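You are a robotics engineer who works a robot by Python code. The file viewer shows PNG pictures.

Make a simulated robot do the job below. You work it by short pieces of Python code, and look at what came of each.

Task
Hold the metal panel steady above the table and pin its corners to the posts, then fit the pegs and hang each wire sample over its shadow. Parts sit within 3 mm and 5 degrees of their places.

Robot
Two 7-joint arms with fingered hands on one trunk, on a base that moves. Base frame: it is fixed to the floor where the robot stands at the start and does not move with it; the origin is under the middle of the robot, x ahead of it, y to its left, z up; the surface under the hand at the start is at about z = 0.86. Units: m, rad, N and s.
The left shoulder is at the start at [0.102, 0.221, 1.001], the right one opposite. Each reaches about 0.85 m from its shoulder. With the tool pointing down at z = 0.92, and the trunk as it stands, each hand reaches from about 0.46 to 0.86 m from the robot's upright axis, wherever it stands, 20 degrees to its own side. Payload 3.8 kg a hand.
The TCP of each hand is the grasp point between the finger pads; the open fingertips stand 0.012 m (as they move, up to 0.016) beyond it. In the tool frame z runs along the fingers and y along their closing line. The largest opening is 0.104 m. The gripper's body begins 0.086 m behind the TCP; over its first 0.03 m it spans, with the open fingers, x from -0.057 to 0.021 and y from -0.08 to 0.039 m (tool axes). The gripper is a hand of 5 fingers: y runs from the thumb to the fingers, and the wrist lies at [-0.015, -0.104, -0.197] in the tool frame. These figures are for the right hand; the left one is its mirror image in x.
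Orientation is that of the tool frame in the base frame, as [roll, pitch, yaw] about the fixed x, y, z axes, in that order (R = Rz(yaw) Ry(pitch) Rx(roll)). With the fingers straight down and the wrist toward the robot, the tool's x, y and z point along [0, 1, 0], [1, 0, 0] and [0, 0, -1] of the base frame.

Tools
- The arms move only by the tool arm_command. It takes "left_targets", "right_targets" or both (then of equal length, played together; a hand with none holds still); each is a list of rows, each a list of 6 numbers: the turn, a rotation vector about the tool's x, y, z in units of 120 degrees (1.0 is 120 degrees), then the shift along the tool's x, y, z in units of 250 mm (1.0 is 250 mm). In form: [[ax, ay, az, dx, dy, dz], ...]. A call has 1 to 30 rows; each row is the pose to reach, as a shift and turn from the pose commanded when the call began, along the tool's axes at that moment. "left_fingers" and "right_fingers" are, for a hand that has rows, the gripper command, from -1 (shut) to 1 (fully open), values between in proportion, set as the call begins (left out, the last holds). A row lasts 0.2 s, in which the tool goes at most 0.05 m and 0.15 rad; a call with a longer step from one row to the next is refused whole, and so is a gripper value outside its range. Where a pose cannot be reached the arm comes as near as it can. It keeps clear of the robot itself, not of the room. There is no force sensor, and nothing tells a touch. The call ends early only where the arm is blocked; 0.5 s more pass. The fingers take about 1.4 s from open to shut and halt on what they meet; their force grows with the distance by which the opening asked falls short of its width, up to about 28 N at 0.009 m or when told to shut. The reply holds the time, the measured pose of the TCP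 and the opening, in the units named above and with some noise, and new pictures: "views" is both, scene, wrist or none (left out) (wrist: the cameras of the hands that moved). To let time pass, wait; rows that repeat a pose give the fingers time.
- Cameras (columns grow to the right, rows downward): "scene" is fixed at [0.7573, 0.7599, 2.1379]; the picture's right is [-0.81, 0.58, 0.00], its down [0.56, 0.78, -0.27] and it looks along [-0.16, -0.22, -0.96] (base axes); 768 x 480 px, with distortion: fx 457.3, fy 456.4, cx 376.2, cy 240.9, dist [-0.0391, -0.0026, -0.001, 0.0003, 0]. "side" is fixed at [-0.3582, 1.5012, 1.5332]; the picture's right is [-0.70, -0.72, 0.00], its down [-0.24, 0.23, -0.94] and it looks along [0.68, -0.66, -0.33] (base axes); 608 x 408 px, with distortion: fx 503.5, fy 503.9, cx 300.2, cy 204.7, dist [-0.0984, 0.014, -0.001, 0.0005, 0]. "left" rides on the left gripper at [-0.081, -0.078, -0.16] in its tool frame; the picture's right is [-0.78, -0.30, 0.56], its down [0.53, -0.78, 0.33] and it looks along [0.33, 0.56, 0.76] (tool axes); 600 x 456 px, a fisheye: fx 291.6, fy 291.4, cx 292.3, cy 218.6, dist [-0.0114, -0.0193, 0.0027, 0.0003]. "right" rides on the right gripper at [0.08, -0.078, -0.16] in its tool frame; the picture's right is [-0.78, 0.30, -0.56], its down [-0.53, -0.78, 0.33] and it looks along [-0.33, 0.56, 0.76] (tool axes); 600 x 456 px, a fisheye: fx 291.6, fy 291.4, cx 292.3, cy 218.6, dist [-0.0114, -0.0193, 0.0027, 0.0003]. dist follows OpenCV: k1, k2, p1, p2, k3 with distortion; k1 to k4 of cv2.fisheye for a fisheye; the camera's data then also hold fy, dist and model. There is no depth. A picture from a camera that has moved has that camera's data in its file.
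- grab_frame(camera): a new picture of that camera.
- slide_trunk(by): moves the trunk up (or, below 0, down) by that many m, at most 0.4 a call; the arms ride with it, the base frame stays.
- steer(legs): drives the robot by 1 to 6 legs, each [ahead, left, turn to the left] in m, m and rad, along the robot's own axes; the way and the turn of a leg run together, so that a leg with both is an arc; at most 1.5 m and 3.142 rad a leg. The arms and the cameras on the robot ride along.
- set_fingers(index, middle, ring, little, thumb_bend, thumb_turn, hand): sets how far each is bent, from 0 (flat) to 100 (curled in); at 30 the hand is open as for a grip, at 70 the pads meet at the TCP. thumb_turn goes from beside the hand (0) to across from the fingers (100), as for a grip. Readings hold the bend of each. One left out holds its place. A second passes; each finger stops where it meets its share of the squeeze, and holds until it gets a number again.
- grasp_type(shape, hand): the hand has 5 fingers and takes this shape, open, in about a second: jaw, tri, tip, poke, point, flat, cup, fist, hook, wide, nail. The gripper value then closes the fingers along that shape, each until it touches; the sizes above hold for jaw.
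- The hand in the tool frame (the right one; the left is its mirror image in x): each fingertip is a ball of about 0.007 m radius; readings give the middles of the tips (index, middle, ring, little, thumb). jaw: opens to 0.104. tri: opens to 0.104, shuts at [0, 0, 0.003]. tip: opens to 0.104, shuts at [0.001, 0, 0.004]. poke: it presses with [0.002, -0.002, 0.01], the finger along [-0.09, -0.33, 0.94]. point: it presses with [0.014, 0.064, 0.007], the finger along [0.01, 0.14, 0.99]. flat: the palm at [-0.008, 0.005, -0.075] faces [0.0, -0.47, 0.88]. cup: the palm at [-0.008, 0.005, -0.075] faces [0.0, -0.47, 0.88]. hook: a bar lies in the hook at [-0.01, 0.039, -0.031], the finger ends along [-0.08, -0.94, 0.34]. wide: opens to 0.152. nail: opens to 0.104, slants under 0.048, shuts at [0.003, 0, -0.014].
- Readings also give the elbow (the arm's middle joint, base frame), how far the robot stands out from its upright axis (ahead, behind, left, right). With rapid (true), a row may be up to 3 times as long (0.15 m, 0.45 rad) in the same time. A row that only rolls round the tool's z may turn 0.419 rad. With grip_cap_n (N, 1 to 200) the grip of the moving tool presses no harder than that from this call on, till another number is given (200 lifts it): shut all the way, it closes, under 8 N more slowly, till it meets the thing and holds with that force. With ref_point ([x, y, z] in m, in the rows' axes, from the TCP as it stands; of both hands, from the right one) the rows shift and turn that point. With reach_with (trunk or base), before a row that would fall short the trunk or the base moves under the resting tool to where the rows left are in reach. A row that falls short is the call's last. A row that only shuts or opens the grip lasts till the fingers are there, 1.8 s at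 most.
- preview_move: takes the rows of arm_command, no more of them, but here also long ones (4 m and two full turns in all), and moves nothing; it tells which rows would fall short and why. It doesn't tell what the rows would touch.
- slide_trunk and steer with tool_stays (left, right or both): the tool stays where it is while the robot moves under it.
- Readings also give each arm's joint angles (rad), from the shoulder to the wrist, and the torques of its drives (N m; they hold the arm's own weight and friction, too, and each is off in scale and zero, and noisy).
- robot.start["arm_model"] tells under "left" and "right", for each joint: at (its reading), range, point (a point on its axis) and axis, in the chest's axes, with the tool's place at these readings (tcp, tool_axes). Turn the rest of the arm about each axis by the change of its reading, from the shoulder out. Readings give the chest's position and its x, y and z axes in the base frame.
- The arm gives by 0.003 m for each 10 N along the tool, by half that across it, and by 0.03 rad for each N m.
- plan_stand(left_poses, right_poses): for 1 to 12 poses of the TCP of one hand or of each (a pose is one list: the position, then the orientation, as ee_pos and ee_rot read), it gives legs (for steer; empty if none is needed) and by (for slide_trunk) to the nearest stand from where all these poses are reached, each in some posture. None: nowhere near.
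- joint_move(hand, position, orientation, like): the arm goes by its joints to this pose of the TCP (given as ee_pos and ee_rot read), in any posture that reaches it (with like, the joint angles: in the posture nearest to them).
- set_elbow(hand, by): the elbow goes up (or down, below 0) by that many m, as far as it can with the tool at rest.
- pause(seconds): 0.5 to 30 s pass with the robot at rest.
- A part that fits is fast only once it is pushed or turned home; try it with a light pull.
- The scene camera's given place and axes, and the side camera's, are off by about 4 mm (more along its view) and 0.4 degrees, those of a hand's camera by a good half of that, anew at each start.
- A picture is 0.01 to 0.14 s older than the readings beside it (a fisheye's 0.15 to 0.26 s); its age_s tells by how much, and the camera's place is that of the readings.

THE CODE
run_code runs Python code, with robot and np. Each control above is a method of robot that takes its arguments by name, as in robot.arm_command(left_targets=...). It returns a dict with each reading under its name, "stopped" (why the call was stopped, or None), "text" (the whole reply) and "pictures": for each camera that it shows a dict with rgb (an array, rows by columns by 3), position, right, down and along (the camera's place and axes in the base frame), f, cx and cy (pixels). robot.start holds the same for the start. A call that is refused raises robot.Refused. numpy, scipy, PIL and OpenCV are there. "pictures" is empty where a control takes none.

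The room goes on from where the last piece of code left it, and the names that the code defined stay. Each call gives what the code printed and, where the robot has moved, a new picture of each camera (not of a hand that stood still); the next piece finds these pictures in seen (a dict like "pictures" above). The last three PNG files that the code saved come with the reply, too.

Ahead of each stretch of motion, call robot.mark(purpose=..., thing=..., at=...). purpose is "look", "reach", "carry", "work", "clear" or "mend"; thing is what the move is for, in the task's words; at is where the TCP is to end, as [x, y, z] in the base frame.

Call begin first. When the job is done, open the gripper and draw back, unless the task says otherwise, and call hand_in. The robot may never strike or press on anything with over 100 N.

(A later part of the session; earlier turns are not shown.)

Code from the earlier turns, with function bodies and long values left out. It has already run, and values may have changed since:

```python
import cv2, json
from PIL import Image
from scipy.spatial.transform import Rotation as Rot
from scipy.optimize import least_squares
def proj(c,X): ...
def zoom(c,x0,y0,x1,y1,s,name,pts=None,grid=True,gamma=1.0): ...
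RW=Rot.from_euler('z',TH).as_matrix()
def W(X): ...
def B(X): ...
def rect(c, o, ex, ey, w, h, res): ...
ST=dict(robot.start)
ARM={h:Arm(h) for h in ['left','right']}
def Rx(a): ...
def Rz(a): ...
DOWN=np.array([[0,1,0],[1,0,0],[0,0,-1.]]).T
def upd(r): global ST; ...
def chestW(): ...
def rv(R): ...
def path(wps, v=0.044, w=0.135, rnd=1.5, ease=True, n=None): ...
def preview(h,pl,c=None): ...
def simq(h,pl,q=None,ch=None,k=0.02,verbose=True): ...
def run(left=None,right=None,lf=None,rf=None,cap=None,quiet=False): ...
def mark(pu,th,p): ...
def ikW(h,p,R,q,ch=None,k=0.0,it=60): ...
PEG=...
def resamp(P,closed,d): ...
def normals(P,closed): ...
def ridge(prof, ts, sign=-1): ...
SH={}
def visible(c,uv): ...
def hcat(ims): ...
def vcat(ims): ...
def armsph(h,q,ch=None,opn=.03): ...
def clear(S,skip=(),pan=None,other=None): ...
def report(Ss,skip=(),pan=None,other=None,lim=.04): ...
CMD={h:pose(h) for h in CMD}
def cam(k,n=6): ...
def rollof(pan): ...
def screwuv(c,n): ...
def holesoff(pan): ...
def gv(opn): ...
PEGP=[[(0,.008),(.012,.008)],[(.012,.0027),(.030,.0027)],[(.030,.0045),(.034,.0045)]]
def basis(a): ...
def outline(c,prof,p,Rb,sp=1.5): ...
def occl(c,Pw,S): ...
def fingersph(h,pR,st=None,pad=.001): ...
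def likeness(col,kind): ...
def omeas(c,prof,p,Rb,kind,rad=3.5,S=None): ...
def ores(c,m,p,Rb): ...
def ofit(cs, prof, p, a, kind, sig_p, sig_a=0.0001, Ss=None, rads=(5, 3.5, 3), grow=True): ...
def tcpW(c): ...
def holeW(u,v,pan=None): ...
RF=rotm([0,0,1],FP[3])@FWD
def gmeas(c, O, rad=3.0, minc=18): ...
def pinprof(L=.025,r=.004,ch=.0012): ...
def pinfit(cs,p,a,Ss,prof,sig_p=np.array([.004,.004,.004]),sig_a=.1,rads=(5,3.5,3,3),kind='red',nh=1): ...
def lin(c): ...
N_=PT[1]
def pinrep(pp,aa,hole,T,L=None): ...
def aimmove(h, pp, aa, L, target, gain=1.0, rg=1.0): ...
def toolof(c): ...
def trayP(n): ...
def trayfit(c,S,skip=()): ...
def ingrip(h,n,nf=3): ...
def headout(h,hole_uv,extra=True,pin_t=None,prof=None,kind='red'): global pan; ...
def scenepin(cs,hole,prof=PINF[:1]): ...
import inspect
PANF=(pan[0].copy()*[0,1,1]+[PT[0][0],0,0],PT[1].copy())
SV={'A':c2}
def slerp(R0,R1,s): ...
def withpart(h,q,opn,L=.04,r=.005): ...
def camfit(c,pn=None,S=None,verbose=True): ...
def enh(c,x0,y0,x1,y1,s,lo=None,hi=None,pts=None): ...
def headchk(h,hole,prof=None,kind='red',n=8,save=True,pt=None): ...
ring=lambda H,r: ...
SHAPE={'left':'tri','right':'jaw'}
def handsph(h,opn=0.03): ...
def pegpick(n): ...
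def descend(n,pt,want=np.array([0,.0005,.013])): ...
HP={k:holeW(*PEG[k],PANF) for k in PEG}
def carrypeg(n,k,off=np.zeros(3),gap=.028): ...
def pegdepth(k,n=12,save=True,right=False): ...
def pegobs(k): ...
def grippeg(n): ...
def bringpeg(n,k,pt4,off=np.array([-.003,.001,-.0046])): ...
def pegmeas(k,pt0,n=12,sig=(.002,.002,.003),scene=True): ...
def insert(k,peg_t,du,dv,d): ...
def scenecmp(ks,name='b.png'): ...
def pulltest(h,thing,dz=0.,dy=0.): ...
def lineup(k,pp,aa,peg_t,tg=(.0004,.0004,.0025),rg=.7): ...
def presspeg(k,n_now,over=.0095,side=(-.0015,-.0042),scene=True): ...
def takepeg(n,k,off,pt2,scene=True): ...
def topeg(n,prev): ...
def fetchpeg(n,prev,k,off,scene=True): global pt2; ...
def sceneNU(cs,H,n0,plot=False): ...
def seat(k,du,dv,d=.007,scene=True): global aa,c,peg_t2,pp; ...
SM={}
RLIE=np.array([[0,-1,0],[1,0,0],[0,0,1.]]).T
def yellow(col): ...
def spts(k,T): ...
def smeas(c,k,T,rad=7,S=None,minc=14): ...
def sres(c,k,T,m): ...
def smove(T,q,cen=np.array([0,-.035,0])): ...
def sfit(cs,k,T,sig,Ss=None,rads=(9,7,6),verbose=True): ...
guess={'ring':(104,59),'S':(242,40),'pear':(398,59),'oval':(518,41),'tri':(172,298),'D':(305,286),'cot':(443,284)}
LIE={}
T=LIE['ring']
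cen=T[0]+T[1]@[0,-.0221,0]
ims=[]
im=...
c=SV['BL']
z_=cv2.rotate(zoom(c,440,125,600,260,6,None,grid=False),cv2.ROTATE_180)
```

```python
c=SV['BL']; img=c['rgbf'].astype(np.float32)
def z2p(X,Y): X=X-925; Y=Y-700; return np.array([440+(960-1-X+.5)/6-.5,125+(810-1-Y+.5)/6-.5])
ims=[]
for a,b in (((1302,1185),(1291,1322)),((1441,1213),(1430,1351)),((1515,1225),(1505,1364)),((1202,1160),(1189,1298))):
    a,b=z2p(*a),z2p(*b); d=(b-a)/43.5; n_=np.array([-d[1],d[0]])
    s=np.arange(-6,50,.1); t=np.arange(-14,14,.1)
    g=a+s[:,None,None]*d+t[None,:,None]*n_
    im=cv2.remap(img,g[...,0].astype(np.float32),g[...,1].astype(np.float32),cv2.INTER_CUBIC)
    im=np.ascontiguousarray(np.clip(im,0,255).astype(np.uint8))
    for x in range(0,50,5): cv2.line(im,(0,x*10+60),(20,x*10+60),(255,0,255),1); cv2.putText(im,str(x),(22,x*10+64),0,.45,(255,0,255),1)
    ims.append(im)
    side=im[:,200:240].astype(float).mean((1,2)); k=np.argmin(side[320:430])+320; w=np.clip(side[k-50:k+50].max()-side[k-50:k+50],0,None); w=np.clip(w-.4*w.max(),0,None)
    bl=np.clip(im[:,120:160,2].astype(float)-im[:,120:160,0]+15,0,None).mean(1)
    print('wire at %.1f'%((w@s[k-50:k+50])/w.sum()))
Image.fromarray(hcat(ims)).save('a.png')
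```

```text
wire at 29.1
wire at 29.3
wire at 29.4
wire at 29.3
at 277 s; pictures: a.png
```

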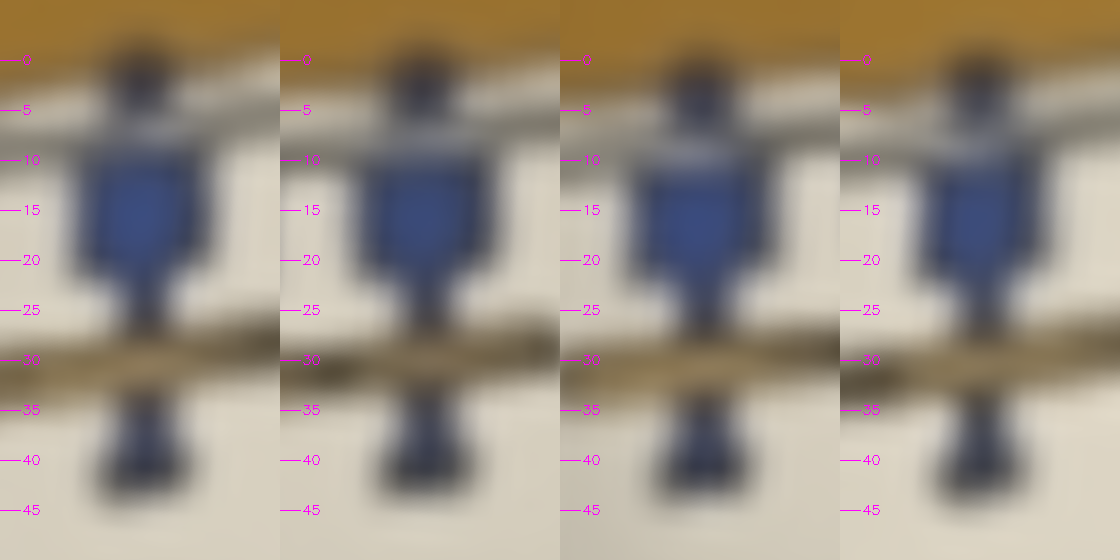

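```python
NH=.021; RWIRE=.0023
GR={}
for k in SM:
    Q=resamp(np.array(SH[k][0])-np.array(PEG[k]),SM[k][1],.0005); D=.007+RWIRE
    def top(u): m=np.abs(Q[:,0]-u)<D; return (Q[m,1]+np.sqrt(D*D-(Q[m,0]-u)**2)).max()
    m=np.abs(Q[:,0])<D; vt=(Q[m,1]-np.sqrt(D*D-Q[m,0]**2)).min(); vf=(top(.0088)+top(-.0088))/2
    GR[k]=((vf+vt)/2,vf-vt-.014); print(k,'TCP v %.1f width %.1f'%(GR[k][0]*1e3,GR[k][1]*1e3))
SHAPE['right']='tri'
RST=np.array([[-1,0,0],[0,1,0],[0,0,-1.]])   # tool axes in the sample's frame
def grasp(k,T,z=.0022): return T[0]+T[1]@[0,GR[k][0],z],T[1]@RST
def hung(k,up=0.,n=NH): return HP[k]+N_@[0,up,n],N_
def wiresph(k,T): P=spts(k,T); return np.c_[P,np.full(len(P),RWIRE)]
ch=chestW(); order=['ring','S','pear','oval','cot','D','tri']
UPK={'ring':.011,'S':.010,'pear':.011,'oval':.009,'cot':.008,'D':.011,'tri':.012}
for i,k in enumerate(order):
    p,R=grasp(k,LIE[k]); q,e,er=ikW('right',p,R,np.array([.7,.5,-.9,1.9,.2,-1.5,1.]),k=.05)
    c1=clear(armsph('right',q,opn=GR[k][1]+.012),pan=PANF,skip=('board','table'))
    print(k,'pick',np.round(q,2),'m %.2f e %.3f'%(ARM['right'].margin(q),e),{a:round(b*1e3) for a,b in c1.items() if b<.03})
    oth=np.vstack([wiresph(j,hung(j)) for j in order[:i]]) if i else None
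    for up,op in ((UPK[k],0),(0,.012)):
        p,R=grasp(k,hung(k,up)); q2,e,er=ikW('right',p,R,np.array([.8,.3,-.9,1.6,-1.4,-.9,1.8]),k=.05)
        c2=clear(armsph('right',q2,opn=GR[k][1]+op),pan=PANF,other=oth)
        print('   hang',np.round(q2,2),'m %.2f e %.3f'%(ARM['right'].margin(q2),e),{a:round(b*1e3) for a,b in c2.items() if b<.02})
```

```text
ring TCP v -22.8 width 59.4
S TCP v -38.1 width 88.0
pear TCP v -38.0 width 86.8
oval TCP v -38.7 width 87.9
tri TCP v -31.2 width 73.0
D TCP v -28.3 width 68.9
cot TCP v -38.4 width 87.6
ring pick [ 0.6   0.83 -0.78  1.78  0.53 -1.12  0.75] m 0.74 e 0.000 {'footR': 14}
   hang [ 0.9   0.03 -1.11  1.35 -1.46 -1.08  1.74] m 0.43 e 0.000 {'peg_ring': 11, 'peg_ringk': 14, 'panel': 12}
   hang [ 0.89  0.03 -1.12  1.33 -1.48 -1.09  1.77] m 0.43 e 0.000 {'peg_ring': 7, 'peg_ringk': 9, 'panel': 12}
S pick [ 0.54  0.99 -0.69  1.75  0.66 -1.01  0.68] m 0.76 e 0.000 {}
   hang [ 0.79  0.24 -1.02  1.54 -1.49 -1.01  1.79] m 0.64 e 0.000 {'peg_S': 10, 'peg_Sk': 12, 'panel': 12}
   hang [ 0.78  0.24 -1.04  1.52 -1.5  -1.02  1.81] m 0.64 e 0.000 {'peg_S': 6, 'peg_Sk': 8, 'panel': 12}
pear pick [ 0.45  1.17 -0.62  1.66  0.89 -0.83  0.49] m 0.85 e 0.000 {}
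   hang [ 0.7   0.43 -0.92  1.69 -1.47 -0.93  1.85] m 0.82 e 0.000 {'peg_pear': 10, 'peg_peark': 12, 'panel': 12}
   hang [ 0.7   0.44 -0.93  1.67 -1.5  -0.94  1.88] m 0.84 e 0.000 {'peg_pear': 6, 'peg_peark': 8, 'panel': 12}
oval pick [ 0.5   1.17 -0.59  1.4   1.22 -0.76  0.01] m 1.12 e 0.000 {}
   hang [ 0.63  0.63 -0.82  1.77 -1.47 -0.87  1.98] m 0.74 e 0.000 {'peg_oval': 8, 'peg_ovalk': 10, 'panel': 12}
   hang [ 0.63  0.63 -0.84  1.75 -1.49 -0.89  2.  ] m 0.76 e 0.000 {'peg_oval': 6, 'peg_ovalk': 7, 'peg_cot': 17, 'peg_cotk': 20, 'panel': 12}
cot pick [ 0.11  1.82 -0.76  2.03  0.73 -0.29  1.02] m 0.49 e 0.000 {}
   hang [ 0.64  0.52 -1.06  1.47 -1.67 -1.1   2.23] m 0.77 e 0.000 {'trayR': 15, 'peg_cot': 7, 'peg_cotk': 10, 'panel': 12, 'arm': 6}
   hang [ 0.64  0.52 -1.07  1.44 -1.68 -1.11  2.25] m 0.75 e 0.000 {'trayR': 7, 'peg_cot': 6, 'peg_cotk': 8, 'panel': 12, 'arm': 7}
D pick [ 0.1   1.61 -0.63  2.18  0.57 -0.67  1.17] m 0.33 e 0.000 {}
   hang [ 0.71  0.31 -1.12  1.37 -1.65 -1.13  2.09] m 0.71 e 0.000 {'peg_D': 11, 'peg_Dk': 13, 'panel': 12, 'arm': 8}
   hang [ 0.71  0.3  -1.13  1.34 -1.67 -1.15  2.12] m 0.70 e 0.000 {'trayR': 17, 'peg_D': 6, 'peg_Dk': 8, 'panel': 12, 'arm': 12}
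tri pick [ 0.16  1.35 -0.66  2.3   0.42 -1.01  1.17] m 0.21 e 0.000 {}
   hang [ 0.79  0.05 -1.21  1.12 -1.64 -1.21  2.06] m 0.45 e 0.000 {'peg_tri': 11, 'peg_trik': 13, 'panel': 12}
   hang [ 0.79  0.04 -1.22  1.08 -1.65 -1.22  2.09] m 0.44 e 0.000 {'trayR': 14, 'peg_tri': 6, 'peg_trik': 7, 'panel': 12}
at 277 s; pictures: none, as the robot has not moved
```

```python
p,R=CMD['left']; LPARK=(np.array([-.10,.31,1.20]),Rx(110)@RF)
plL=path([(p,R),(p+[-.05,0,0],R,.025),(np.array([-.11,.2,1.13]),R),LPARK])
oL=simq('left',plL); report([armsph('left',q[:7],opn=.026) for q in oL],pan=PANF,lim=.06)
p,R=CMD['right']; g,Rg=grasp('ring',LIE['ring']); Rg=DOWN
plR=path([(p,R),(np.array([-.15,-.23,1.02]),slerp(R,Rg,.8)),(g+[0,0,.07],Rg),(g+[0,0,.04],Rg,.025)])
oR=simq('right',plR); print(len(plL),len(plR)); report([armsph('right',q[:7],opn=.1) for q in oR],pan=PANF,lim=.06)
Sl=armsph('left',oL[-1,:7])
q2,e,er=ikW('right',*grasp('ring',hung('ring',.011,.05)),np.array([.8,.3,-.9,1.6,-1.4,-.9,1.8]),k=.05); print(clear(armsph('right',q2,opn=.07),other=Sl)['arm'])
preview('right',plR);
```

```text
[ 1.01  0.81 -1.2   1.84 -0.03 -0.33 -0.51] err 0.000 0.00 elbow [-0.44  0.44  1.13] m 0.67
[ 0.97  0.84 -1.18  1.92 -0.06 -0.37 -0.5 ] err 0.000 0.00 elbow [-0.45  0.45  1.12] m 0.59
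[ 0.93  0.9  -1.16  2.02 -0.07 -0.4  -0.49] err 0.000 0.00 elbow [-0.46  0.46  1.13] m 0.50
[ 0.91  1.03 -1.13  2.1  -0.05 -0.36 -0.47] err 0.000 0.00 elbow [-0.49  0.48  1.14] m 0.41
[ 0.89  1.18 -1.08  2.16 -0.02 -0.29 -0.43] err 0.000 0.00 elbow [-0.51  0.51  1.16] m 0.35
[ 0.89  1.32 -1.05  2.21  0.03 -0.21 -0.4 ] err 0.000 0.00 elbow [-0.54  0.52  1.19] m 0.31
[ 1.13  1.44 -1.23  2.2   0.29 -0.12 -0.6 ] err 0.000 0.00 elbow [-0.56  0.53  1.22] m 0.31
[ 1.72  1.52 -1.76  2.16  1.39 -0.1  -1.66] err 0.000 0.00 elbow [-0.58  0.54  1.24] m 0.35
[ 1.76  1.56 -1.71  2.11  1.94 -0.2  -2.22] err 0.000 0.00 elbow [-0.59  0.54  1.25] m 0.40
[ 1.75  1.58 -1.68  2.09  2.01 -0.25 -2.29] err 0.000 0.00 elbow [-0.6   0.54  1.25] m 0.42
clear: {'peg_trik': (7, 0), 'peg_tri': (8, 0), 'panel': (15, 0), 'peg_Dk': (40, 0), 'peg_D': (43, 0), 'postL': (44, 0)}
[ 1.1   1.67 -0.97  2.26  1.12 -0.42 -0.84] err 0.000 0.00 elbow [-0.62 -0.49  1.26] m 0.26
[ 1.1   1.6  -1.    2.3   0.85 -0.57 -0.38] err 0.000 0.00 elbow [-0.6  -0.49  1.25] m 0.22
[ 1.08  1.52 -1.01  2.31  0.72 -0.74 -0.06] err 0.000 0.00 elbow [-0.58 -0.49  1.24] m 0.21
[ 1.05  1.43 -1.01  2.29  0.68 -0.9   0.18] err 0.000 0.00 elbow [-0.56 -0.48  1.22] m 0.22
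[ 1.03  1.34 -1.02  2.25  0.67 -1.02  0.39] err 0.000 0.00 elbow [-0.54 -0.47  1.21] m 0.26
[ 1.    1.27 -1.01  2.2   0.7  -1.12  0.58] err 0.000 0.00 elbow [-0.52 -0.47  1.19] m 0.32
[ 0.97  1.15 -1.03  2.07  0.72 -1.17  0.75] err 0.000 0.00 elbow [-0.5  -0.45  1.17] m 0.44
[ 0.93  1.   -1.04  1.88  0.72 -1.16  0.87] err 0.000 0.00 elbow [-0.47 -0.43  1.14] m 0.63
[ 0.89  0.97 -1.06  1.84  0.68 -1.11  0.89] err 0.000 0.00 elbow [-0.47 -0.42  1.13] m 0.67
10 17
clear: {'board': (28, 16), 'pinBR': (34, 14), 'footR': (35, 16), 'postR': (43, 16), 'panel': (43, 14), 'table': (45, 16), 'bar': (49, 16)}
0.08253824735031433
every row is in reach
right fingertips at the last pose, as now bent (base frame): [[0.713, 0.254, 0.915], [0.718, 0.238, 0.915], [0.722, 0.222, 0.919], [0.729, 0.209, 0.931], [0.671, 0.236, 0.916]]
at 277 s; pictures: scene, side
```

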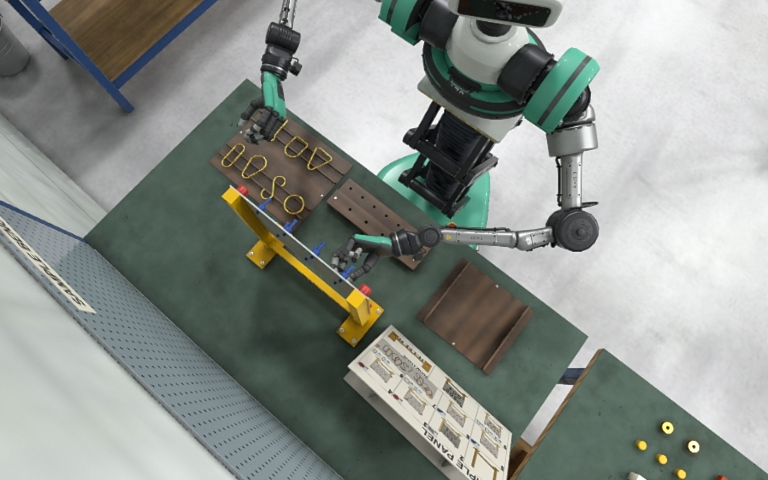

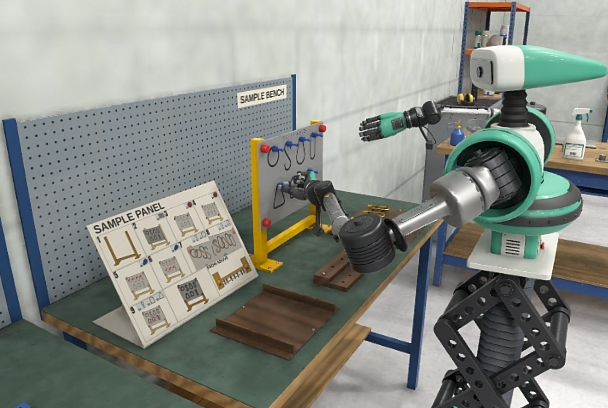

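```python
def fakecam(h,T):
    c=dict(SV['BL'] if h=='left' else SV['R1']); T0=toolof(c); Rr=RW@T[1]@T0[1].T@RW.T
    c['position']=B(T[0]+T[1]@T0[1].T@(W(c['position'])-T0[0]))
    for a in ('right','down','along'): c[a]=Rr@c[a]
    return c
p,R=CMD['left']; LPARK=(np.array([-.10,.31,1.20]),Rz(13)@Rx(112)@RF)
plL=path([(p,R),(p+[-.05,0,0],R,.025),(np.array([-.11,.2,1.13]),slerp(R,LPARK[1],.6)),LPARK],n=12)
oL=simq('left',plL); report([armsph('left',q[:7],opn=.026) for q in oL],pan=PANF,lim=.06)
fc=fakecam('left',LPARK); im=SV['BL']['rgb'].copy()//2
for k in SM:
    for uv in proj(fc,B(spts(k,hung(k)))): cv2.circle(im,tuple(int(a) for a in uv),1,(255,255,0),-1)
fr=fakecam('right',grasp('pear',hung('pear',.011,.05))); im2=SV['R1']['rgb'].copy()//2
for k in SM:
    for uv in proj(fr,B(spts(k,hung(k,.011,.05) if k=='pear' else hung(k)))): cv2.circle(im2,tuple(int(a) for a in uv),1,(255,255,0),-1)
Image.fromarray(hcat([im,im2])).save('a.png')
```

```text
[ 0.98  0.83 -1.19  1.89 -0.05 -0.36 -0.51] err 0.000 0.00 elbow [-0.44  0.44  1.12] m 0.62
[ 0.93  0.93 -1.16  2.05 -0.06 -0.43 -0.5 ] err 0.000 0.00 elbow [-0.47  0.47  1.13] m 0.46
[ 0.97  1.15 -1.15  2.2   0.04 -0.48 -0.52] err 0.000 0.00 elbow [-0.5   0.5   1.17] m 0.31
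[ 1.04  1.35 -1.14  2.28  0.21 -0.47 -0.6 ] err 0.000 0.00 elbow [-0.54  0.52  1.21] m 0.23
[ 1.17  1.48 -1.15  2.25  0.54 -0.41 -0.84] err 0.000 0.00 elbow [-0.57  0.53  1.23] m 0.26
[ 1.21  1.54 -1.13  2.22  0.75 -0.39 -1.02] err 0.000 0.00 elbow [-0.59  0.54  1.24] m 0.29
clear: {'peg_tri': (7, 0), 'peg_trik': (7, 0), 'panel': (13, 0), 'peg_Dk': (39, 0), 'peg_D': (42, 0), 'postL': (43, 0)}
at 277 s; pictures: a.png
```

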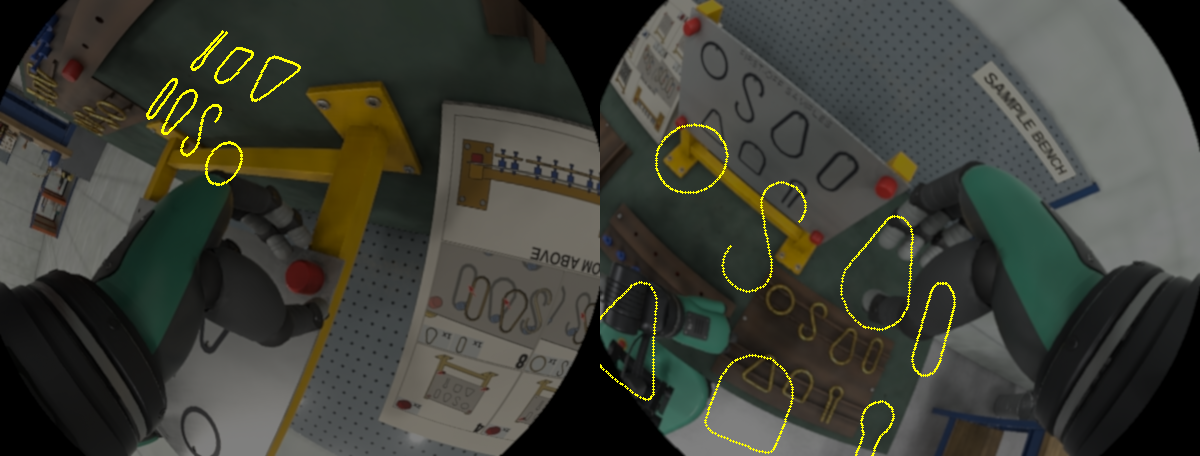

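```python
p,R=CMD['left']; LPARK=(np.array([-.11,.31,1.235]),Rz(13)@Rx(112)@RF)
plL=path([(p,R),(p+[-.05,0,0],R,.025),(np.array([-.115,.2,1.14]),slerp(R,LPARK[1],.6)),LPARK],n=14)
oL=simq('left',plL,verbose=False); print(oL[:,12].min(),oL[:,5].max())
mark('clear','peg',LPARK[0])
run(left=[CMD['left']],lf=gv(.026),cap=200,quiet=True)
c=pegdepth('tri',8,save=False)
mark('reach','ring sample',g)
r=upd(robot.grasp_type(shape='tri',hand='right'))
run(left=plL,right=plR,rf=gv(GR['ring'][1]+.013))
print(np.round(ST['right_fingertips'],4))
Sl=armsph('left',ST['left_joint angles'])
```

```text
0.20251230152752075 -0.3263441750183802
["left joints allow a turn about the tool's z of: [3.665, -1.571]"]
  cam: pan 137 0.20 frame 161 0.93 [-3.2  1.3 -1.  -1.2  6.1  0.3]
   left n [75] rms [0.27] grow [-0.23] [ 0.1  0.1 -0.1]
   scene n [10] rms [0.89] grow [-0.13] [0.  0.  1.1]
["left joints allow a turn about the tool's z of: [3.142, -0.175]", "right joints allow a turn about the tool's z of: [2.618, -2.618]"]
left p [-0.1103  0.3091  1.2368] dp [-0.3 -0.9  1.8] dr [-0.21 -0.15 -0.2 ] open 0.0254 q [ 1.32  1.56 -1.12  2.25  0.96 -0.46 -1.15] el [-0.59  0.54  1.25]
right p [-0.1128 -0.1985  0.9173] dp [ 1.2  0.5 -1.5] dr [-0.    0.26  0.11] open 0.072 q [ 0.92  0.98 -1.1   1.84  0.7  -1.11  0.9 ] el [-0.47 -0.42  1.14]
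[[ 0.0092  0.0431  0.0036]
 [-0.0082  0.0432  0.0041]
 [-0.0247 -0.0068 -0.0546]
 [-0.0365 -0.0082 -0.0626]
 [ 0.0002 -0.0443  0.0039]]
at 283 s; pictures: scene, right, left, side
```

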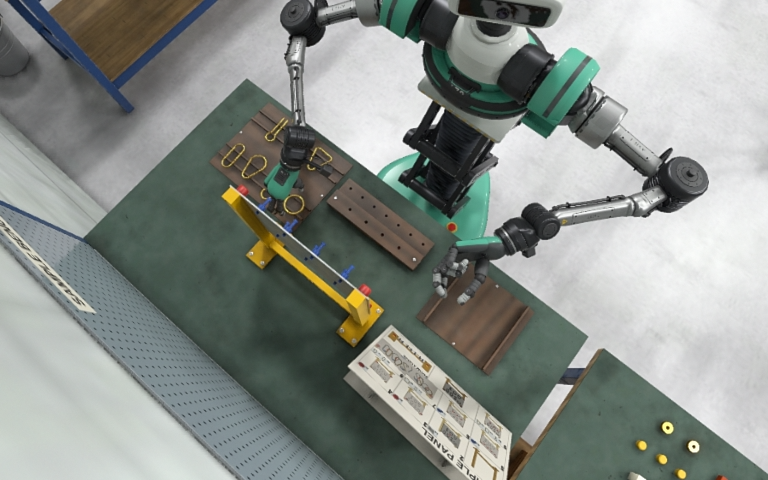

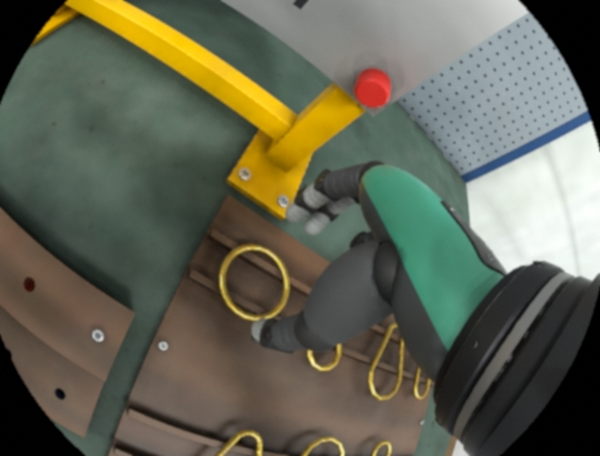

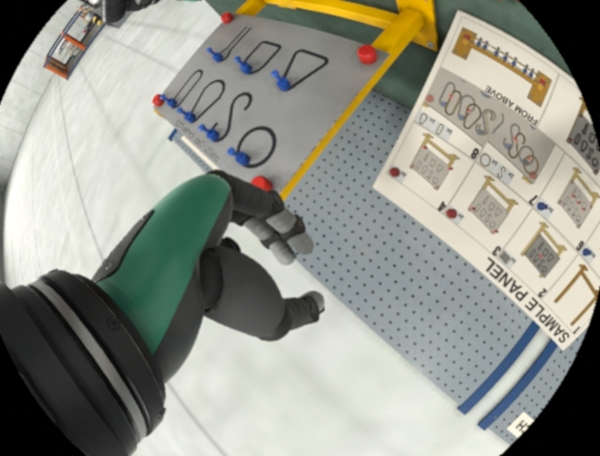

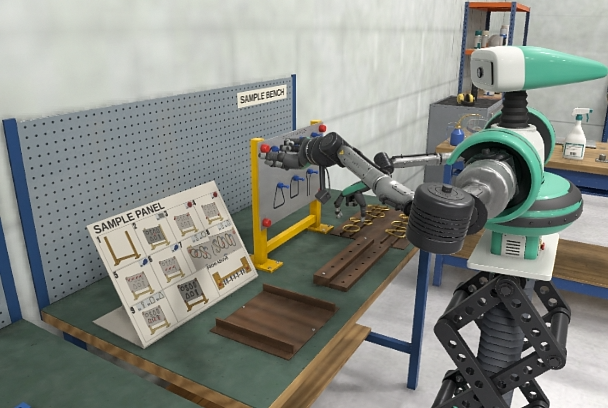

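```python
cl=camfit(cam('left',24)); SV['LP']=cl; cs=cam('scene',30)
for k in order:
    pq,aq,ms,info=ofit([cl],PEGP,HP[k],N_[:,2],'blue',np.array([.0003,.0003,.004]),.06,rads=(3.5,3,3)); print(k,info,np.round(N_.T@(pq-HP[k])*1e3,1),np.round(np.degrees(N_.T@aq)[:2],1))
def rsph(T,op=None):
    S=fingersph('right',T); H=handsph('right',ST['right_opening']); H=H[H[:,2]<-.015][:-2]
    return np.r_[S,np.c_[T[0]+H[:,:3]@T[1].T,H[:,3]+.002]]
def balls(c,T,h='right'):
    out=[]
    for i in (0,1,4):
        P_=T[0]+T[1]@np.array(ST[h+'_fingertips'][i]); d=P_-W(c['position']); Bm=basis(d/np.linalg.norm(d))
        out+=[P_+.007*(np.cos(t)*Bm[:,0]+np.sin(t)*Bm[:,1]) for t in np.arange(0,6.28,.3)]
    return proj(c,B(out))
c0=cam('right',16); c=camfit(c0); T=toolof(c); S=rsph(T)
for cc in (c0,c):
    Tt=toolof(cc)
    for sig in ([.004,.004,1e-4,1e-4,1e-4,1e-4],[.004,.004,.005,1e-4,1e-4,1e-4]):
        Tk,ms=sfit([cc],'ring',(LIE['ring'][0]*[1,1,0]+[0,0,.8773],RLIE),sig,[S]); print('   W',np.round(Tk[0],4),'grasp point in tool',np.round(Tt[1].T@(grasp('ring',Tk,0)[0]-Tt[0])*1e3,1))
zoom(c,190,170,370,370,5,'a.png',np.r_[proj(c,B(spts('ring',Tk))),balls(c,T)]);
```

```text
cam: pan 218 0.09 frame 127 0.48 [-2.5  2.8  0.8  2.6  3.4  1.3]
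ring n [46] rms [0.38] grow [-0.21] [ 0.   0.3 -0.7] [-0.8  0.7]
S n [39] rms [0.37] grow [-0.21] [-0.   0.1 -0.9] [-0.7 -0.7]
pear n [37] rms [0.42] grow [-0.15] [-0.  -0.1 -0.8] [-1.3 -0.2]
oval n [33] rms [0.48] grow [-0.02] [ 0.  -0.2  0.4] [0.2 0.7]
cot n [34] rms [0.36] grow [-0.22] [ 0.  -0.  -0.3] [-2.8  1.7]
D n [36] rms [0.5] grow [-0.17] [ 0.   0.1 -0.3] [-2.4  0.2]
tri n [42] rms [0.38] grow [-0.03] [ 0.   0.2 -1.4] [ 0.5 -0.1]
  cam: pan 0 0.00 frame 92 0.18 [ 1.8 -0.2 -3.1 -1.2 -0.8  0.8]
   ring n [80] rms [0.46]
   W [-0.0923 -0.1961  0.8762] grasp point in tool [ 1.5 -3.8 40.8]
   ring n [80] rms [0.39]
   W [-0.0918 -0.1965  0.875 ] grasp point in tool [ 1.1 -3.3 42. ]
   ring n [77] rms [0.36]
   W [-0.0928 -0.197   0.8774] grasp point in tool [ 0.8 -3.  42.9]
   ring n [77] rms [0.34]
   W [-0.0932 -0.1967  0.8784] grasp point in tool [ 1.1 -3.4 42. ]
at 283 s; pictures: a.png
```

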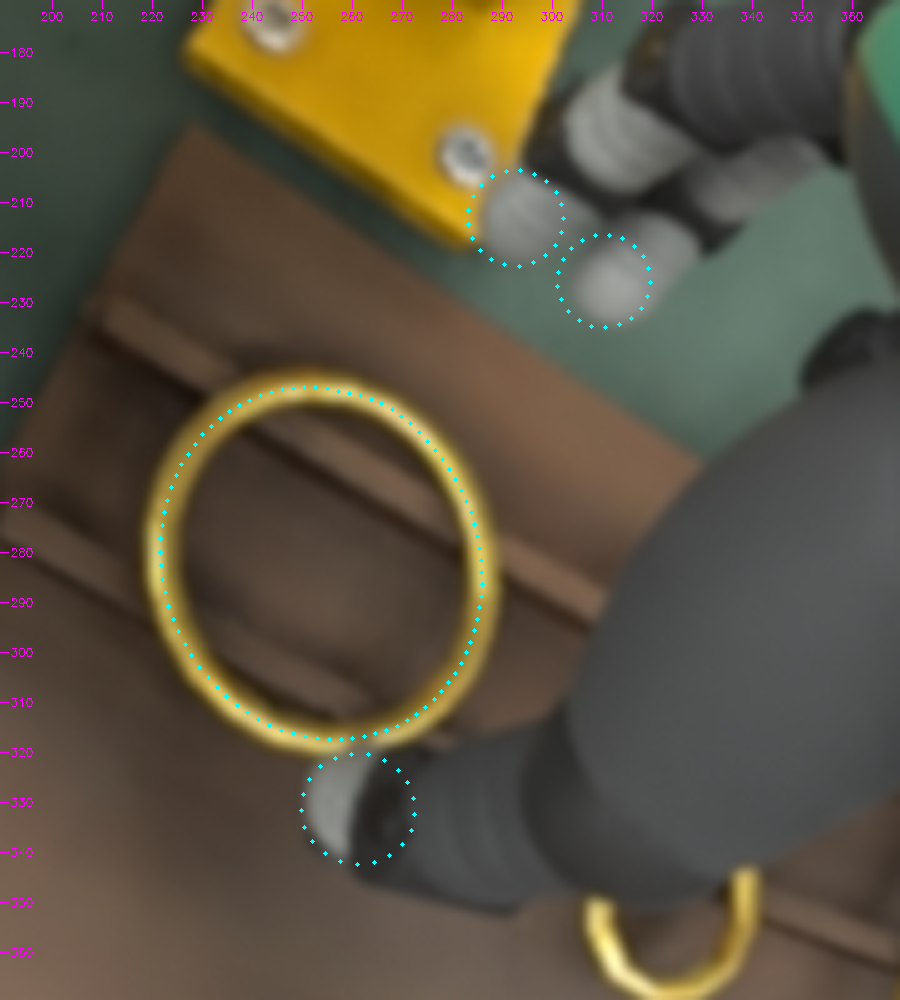

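```python
def sinhand(k,Tguess,sig,n=10,fit=False,save=True,name='a.png'):
    c=cam('right',n); c=camfit(c) if fit else c; T=toolof(c); S=rsph(T)
    Tk,ms=sfit([c],k,Tguess(T) if callable(Tguess) else Tguess,sig,[S])
    gp=T[1].T@(grasp(k,Tk,0)[0]-T[0]); rot=np.degrees(rv(T[1].T@Tk[1]@RST))
    print('   grasp point in tool',np.round(gp*1e3,1),'turn',np.round(rot,1))
    uv=proj(c,B(spts(k,Tk)))
    if save: zoom(c,200,175,400,375,4.5,name,np.r_[uv,balls(c,T)])
    return Tk,T,gp,c
p,R=CMD['right']; g=p+R@(np.array([.0011,-.0034,.0413])-[0,0,.0023])
run(right=path([(p,R),(g+[0,0,.012],R,.025),(g,R,.012)],rnd=1))
Tk,T,gp,c=sinhand('ring',(np.array([-.0925,-.1966,.877]),RLIE),[.004,.004,.004,1e-4,1e-4,1e-4])
```

```text
["right joints allow a turn about the tool's z of: [2.793, -2.443]"]
right p [-0.1185 -0.1964  0.8792] dp [-1.1  1.5 -0.6] dr [0.06 0.21 0.11] open 0.072 q [ 0.86  0.96 -1.12  1.8   0.62 -1.04  0.93] el [-0.48 -0.42  1.12]
   ring n [63] rms [0.25]
   grasp point in tool [-0.1  1.6  3.5] turn [-0.2 -0.1  0. ]
at 285 s; pictures: scene, right, side, a.png
```

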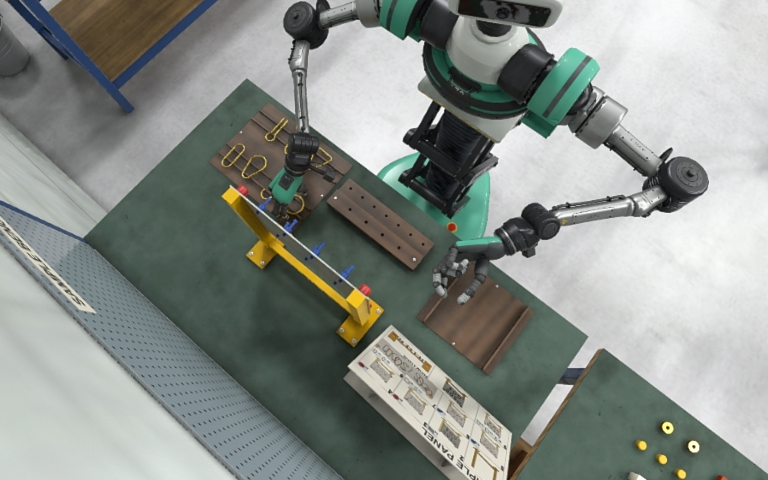

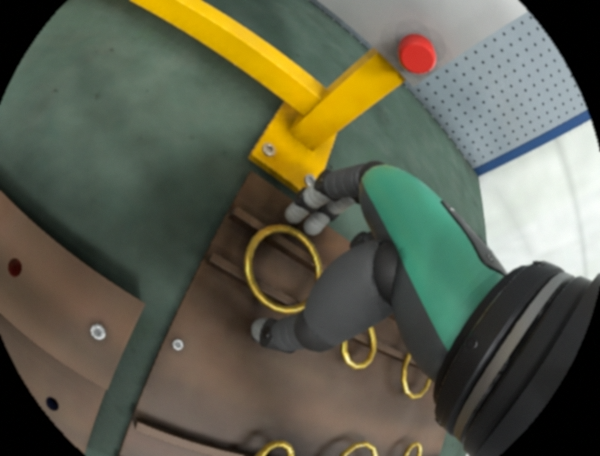

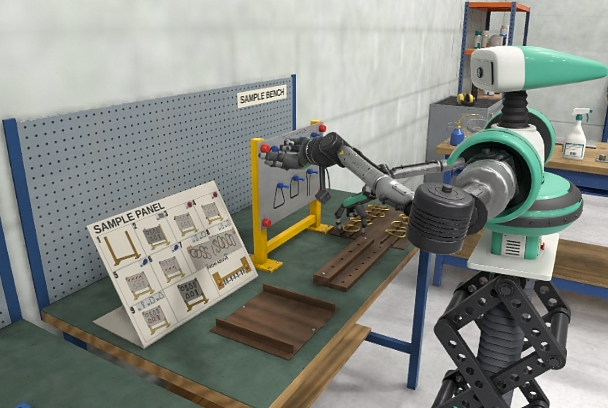

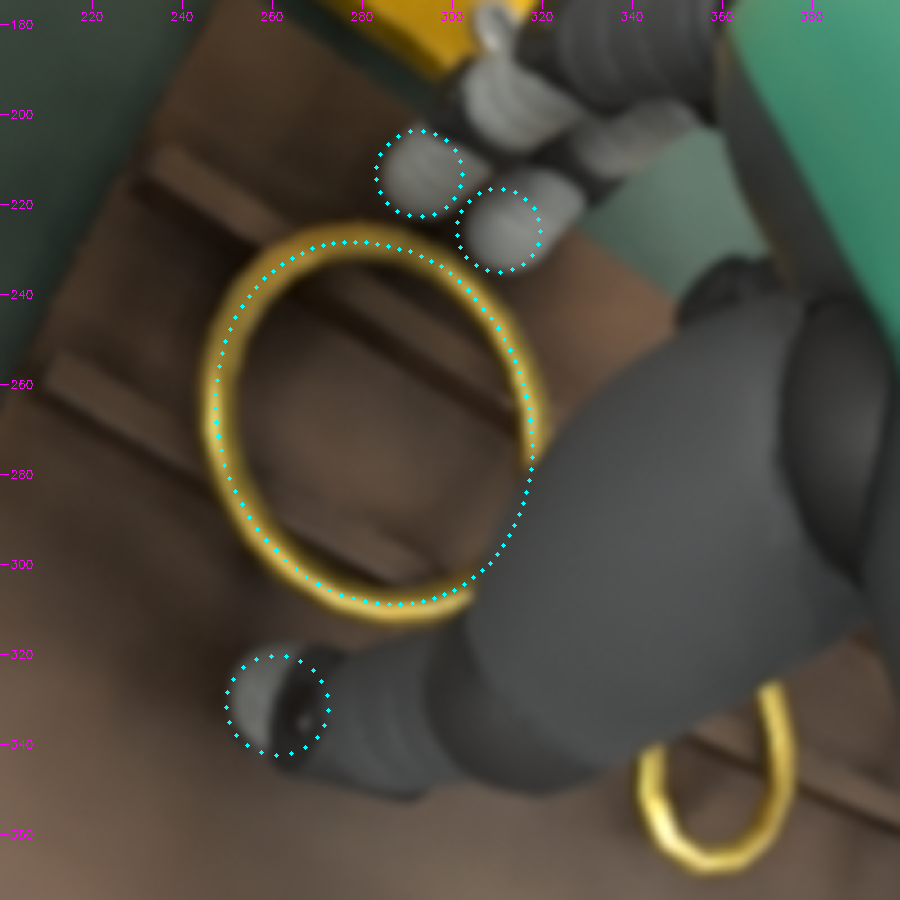

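```python
run(right=[CMD['right']],rf=-1,cap=5); print(np.round(ST['right_fingertips'],4)[[0,1,4]].tolist(),ST['clock'])
Tk,T,gp,c=sinhand('ring',Tk,[.004,.004,.003,.05,.05,1e-4])
```

```text
["right joints allow a turn about the tool's z of: [2.793, -2.443]"]
right p [-0.1184 -0.1966  0.8794] dp [-1.   1.3 -0.4] dr [-0.    0.21  0.11] open 0.0557 q [ 0.86  0.96 -1.12  1.8   0.62 -1.04  0.93] el [-0.48 -0.42  1.12]
[[0.0093, 0.033, 0.0044], [-0.0086, 0.0348, 0.0034], [0.0, -0.0371, 0.003]] 286.2
   ring n [57] rms [0.3]
   grasp point in tool [-0.3 -0.7  2.1] turn [ 0.8  0.2 -0. ]
at 286 s; pictures: scene, right, side, a.png
```

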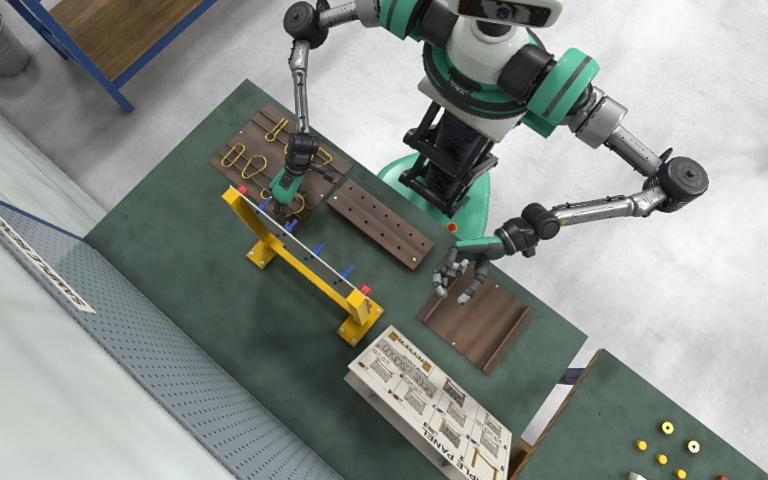

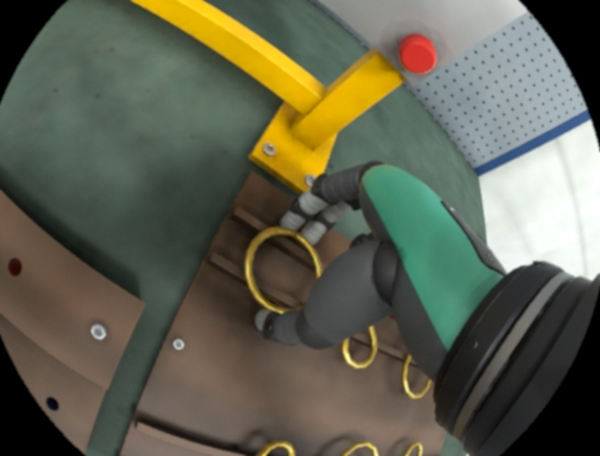

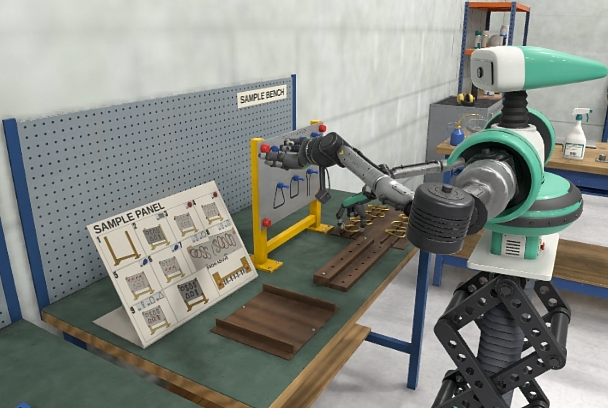

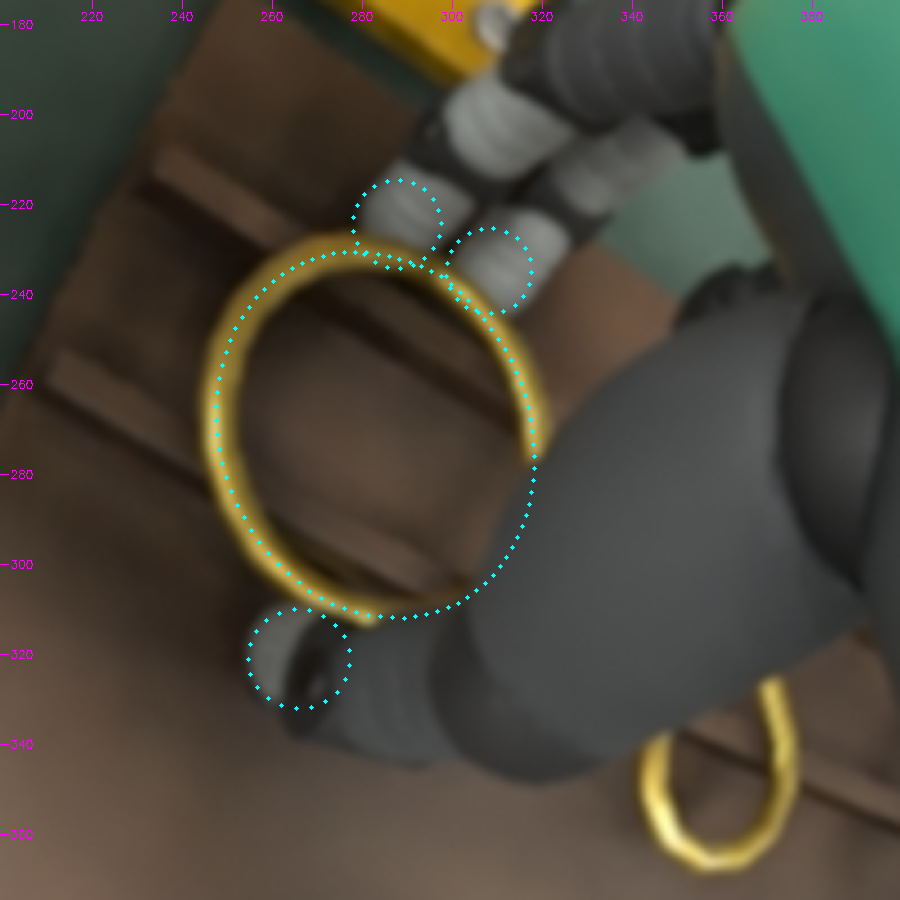

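```python
def rel(T,Tk): return T[1].T@(Tk[0]-T[0]),T[1].T@Tk[1]
def app(T,r_): return T[0]+T[1]@r_[0],T[1]@r_[1]
s_t=rel(T,Tk)
p,R=CMD['right']; mark('carry','ring sample',grasp('ring',hung('ring'))[0])
run(right=[(p+[0,0,d],R) for d in (.005,.014,.028)])
Tk,T,gp,c=sinhand('ring',lambda T:app(T,s_t),[.004,.004,.003,.08,.08,1e-4])
```

```text
["right joints allow a turn about the tool's z of: [2.443, -2.793]"]
right p [-0.1174 -0.1966  0.909 ] dp [0.  1.3 1.2] dr [-0.    0.21  0.11] open 0.0554 q [ 0.89  0.98 -1.09  1.84  0.67 -1.1   0.91] el [-0.47 -0.42  1.13]
   ring n [44] rms [0.14]
   grasp point in tool [ 0.  -2.   0.5] turn [ 0.1 -1.3 -0. ]
at 287 s; pictures: scene, right, side, a.png
```

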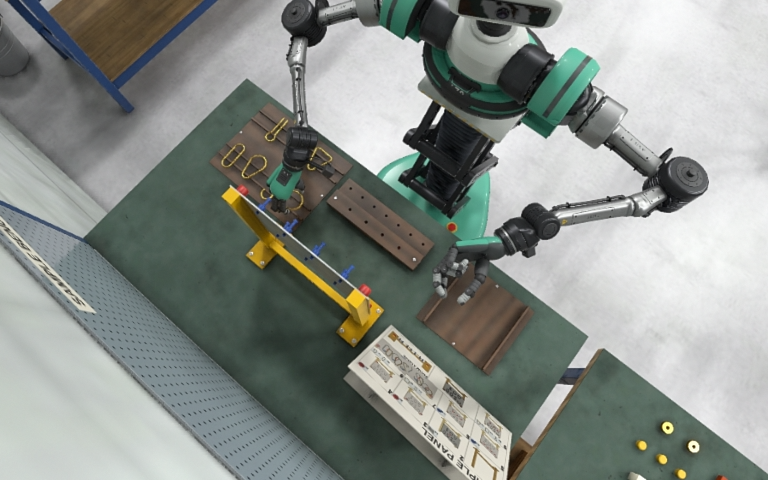

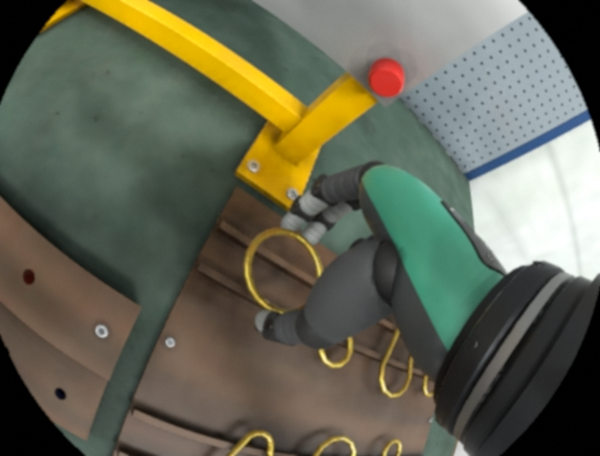

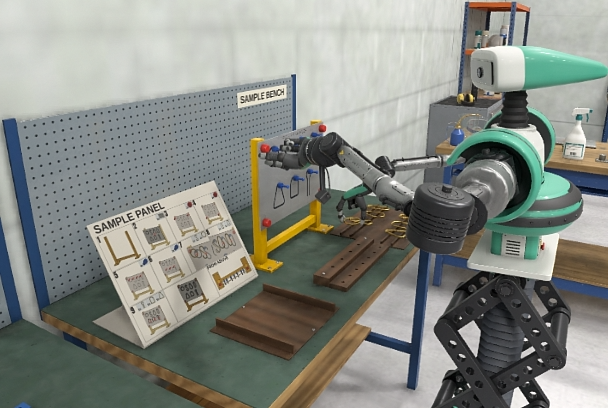

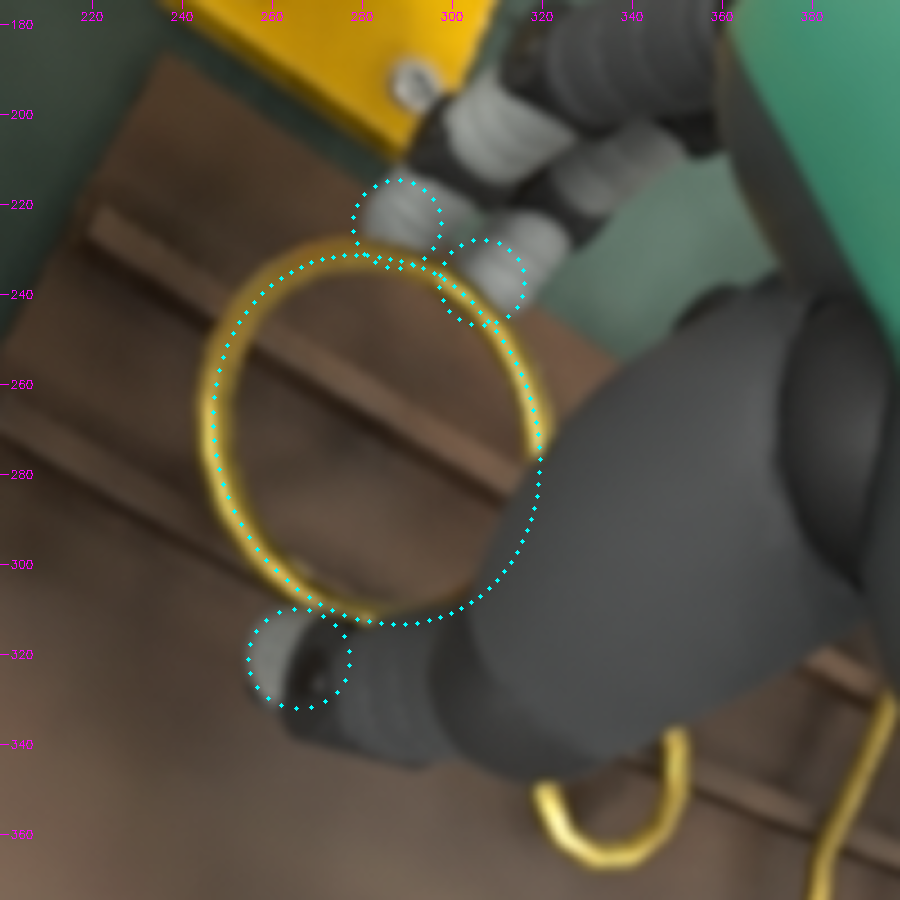

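```python
HUNG={}
def inv(r_): return -r_[1].T@r_[0],r_[1].T
def carrys(k,s_t,off=np.zeros(3),lift=0.):
    p,R=CMD['right']; pre,Rp_=app(hung(k,UPK[k],.05),inv(s_t)); pre=pre+off
    m=p*.45+pre*.55; m[0]=min(-.15,m[0]); m[2]=max(m[2],1.02)
    pl=path([(p,R)]+([(p+[0,0,lift],R,.015)] if lift else [])+[(m,slerp(R,Rp_,.6)),(pre+N_[:,2]*.025,Rp_),(pre,Rp_,.025)])
    o=simq('right',pl,verbose=False); print(len(pl),'rows, margin %.2f'%o[:,12].min(),'err %.4f'%o[:,7].max(),'j6 max %.2f'%o[:,5].max()); assert o[:,12].min()>.08 and o[:,7].max()<.002
    oth=np.vstack([Sl]+[wiresph(j,HUNG[j]) for j in HUNG])
    report([np.r_[armsph('right',q[:7],opn=GR[k][1]),wiresph(k,app(pl_,s_t))] for q,pl_ in list(zip(o,pl))[3:]],pan=PANF,other=oth,lim=.03)
    return pl
def hrep(k,Tk):
    print('   top off (u,v,n)',np.round(N_.T@(Tk[0]-HP[k])*1e3,1),'turn (u,v,n)',np.round(np.degrees(N_.T@rv(Tk[1]@N_.T)),1))
def hmeas(k,s_t,sig=(.003,.003,.003,.06,.06,.06),Tg=None,use=(0,1,2),S_=None):
    c=camfit(cam('right',12)); T=toolof(c); S=rsph(T); SA=np.r_[S,armsph('right',ST['right_joint angles'],opn=ST['right_opening'])[-14:]]
    cl=camfit(cam('left',16),S=SA,verbose=False); cs=cam('scene',24); sig=list(sig)
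    if k=='ring': sig[5]=1e-4
    Tg=Tg or app(T,s_t)
    if k=='ring': cen=Tg[0]+Tg[1]@[0,-.0221,0]; Rr=Tg[1]@Rz(-np.degrees(N_[:,2]@rv(Tg[1]@N_.T))); Tg=(cen-Rr@[0,-.0221,0],Rr)
    T1,ms=sfit([c],k,Tg,sig,[S]); hrep(k,T1)
    Tk,ms=sfit([c,cl],k,T1,sig,[S,SA],rads=(7,6)); hrep(k,Tk)
    ims=[]
    for c_,w,s in ((c,85,3.2),(cl,38,7.2),(cs,24,11.4)):
        uv=proj(c_,B(spts(k,Tk))); u,v=uv.mean(0)
        ims.append(zoom(c_,u-w,v-w,u+w,v+w,s,None,uv[::2] if c_ is not cs else uv[::6]))
    Image.fromarray(hcat(ims)).save('a.png')
    return Tk,T,rel(T,Tk)
s_t=(np.array([0,-GR['ring'][0]-.001,.0015]),RST.T)
pl=carrys('ring',s_t)
run(right=pl)
Tk,T,s_t=hmeas('ring',s_t); print(s_t[0])
```

```text
15 rows, margin 0.27 err 0.0000 j6 max -1.09
clear: {'peg_ringk': (17, 11)}
["right joints allow a turn about the tool's z of: [1.222, -5.061]"]
right p [-0.0509  0.1158  1.1993] dp [1.  0.1 0.4] dr [-0.17  0.18  0.33] open 0.0546 q [ 1.07  0.14 -1.37  1.48 -1.21 -1.3   1.71] el [-0.37 -0.21  1.1 ]
  cam: pan 126 0.30 frame 0 0.00 [ 1.  -2.  -0.3 -0.5  1.7  1. ]
   ring n [58] rms [0.27]
   top off (u,v,n) [-0.5 12.6 48.8] turn (u,v,n) [ 0.8 -0.9 -0. ]
   ring n [57, 84] rms [0.28, 0.21]
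   top off (u,v,n) [-0.3 13.1 48. ] turn (u,v,n) [ 1.1 -1.1 -0. ]
[-0.00057115  0.02160201  0.00164803]
at 291 s; pictures: scene, right, side, a.png
```

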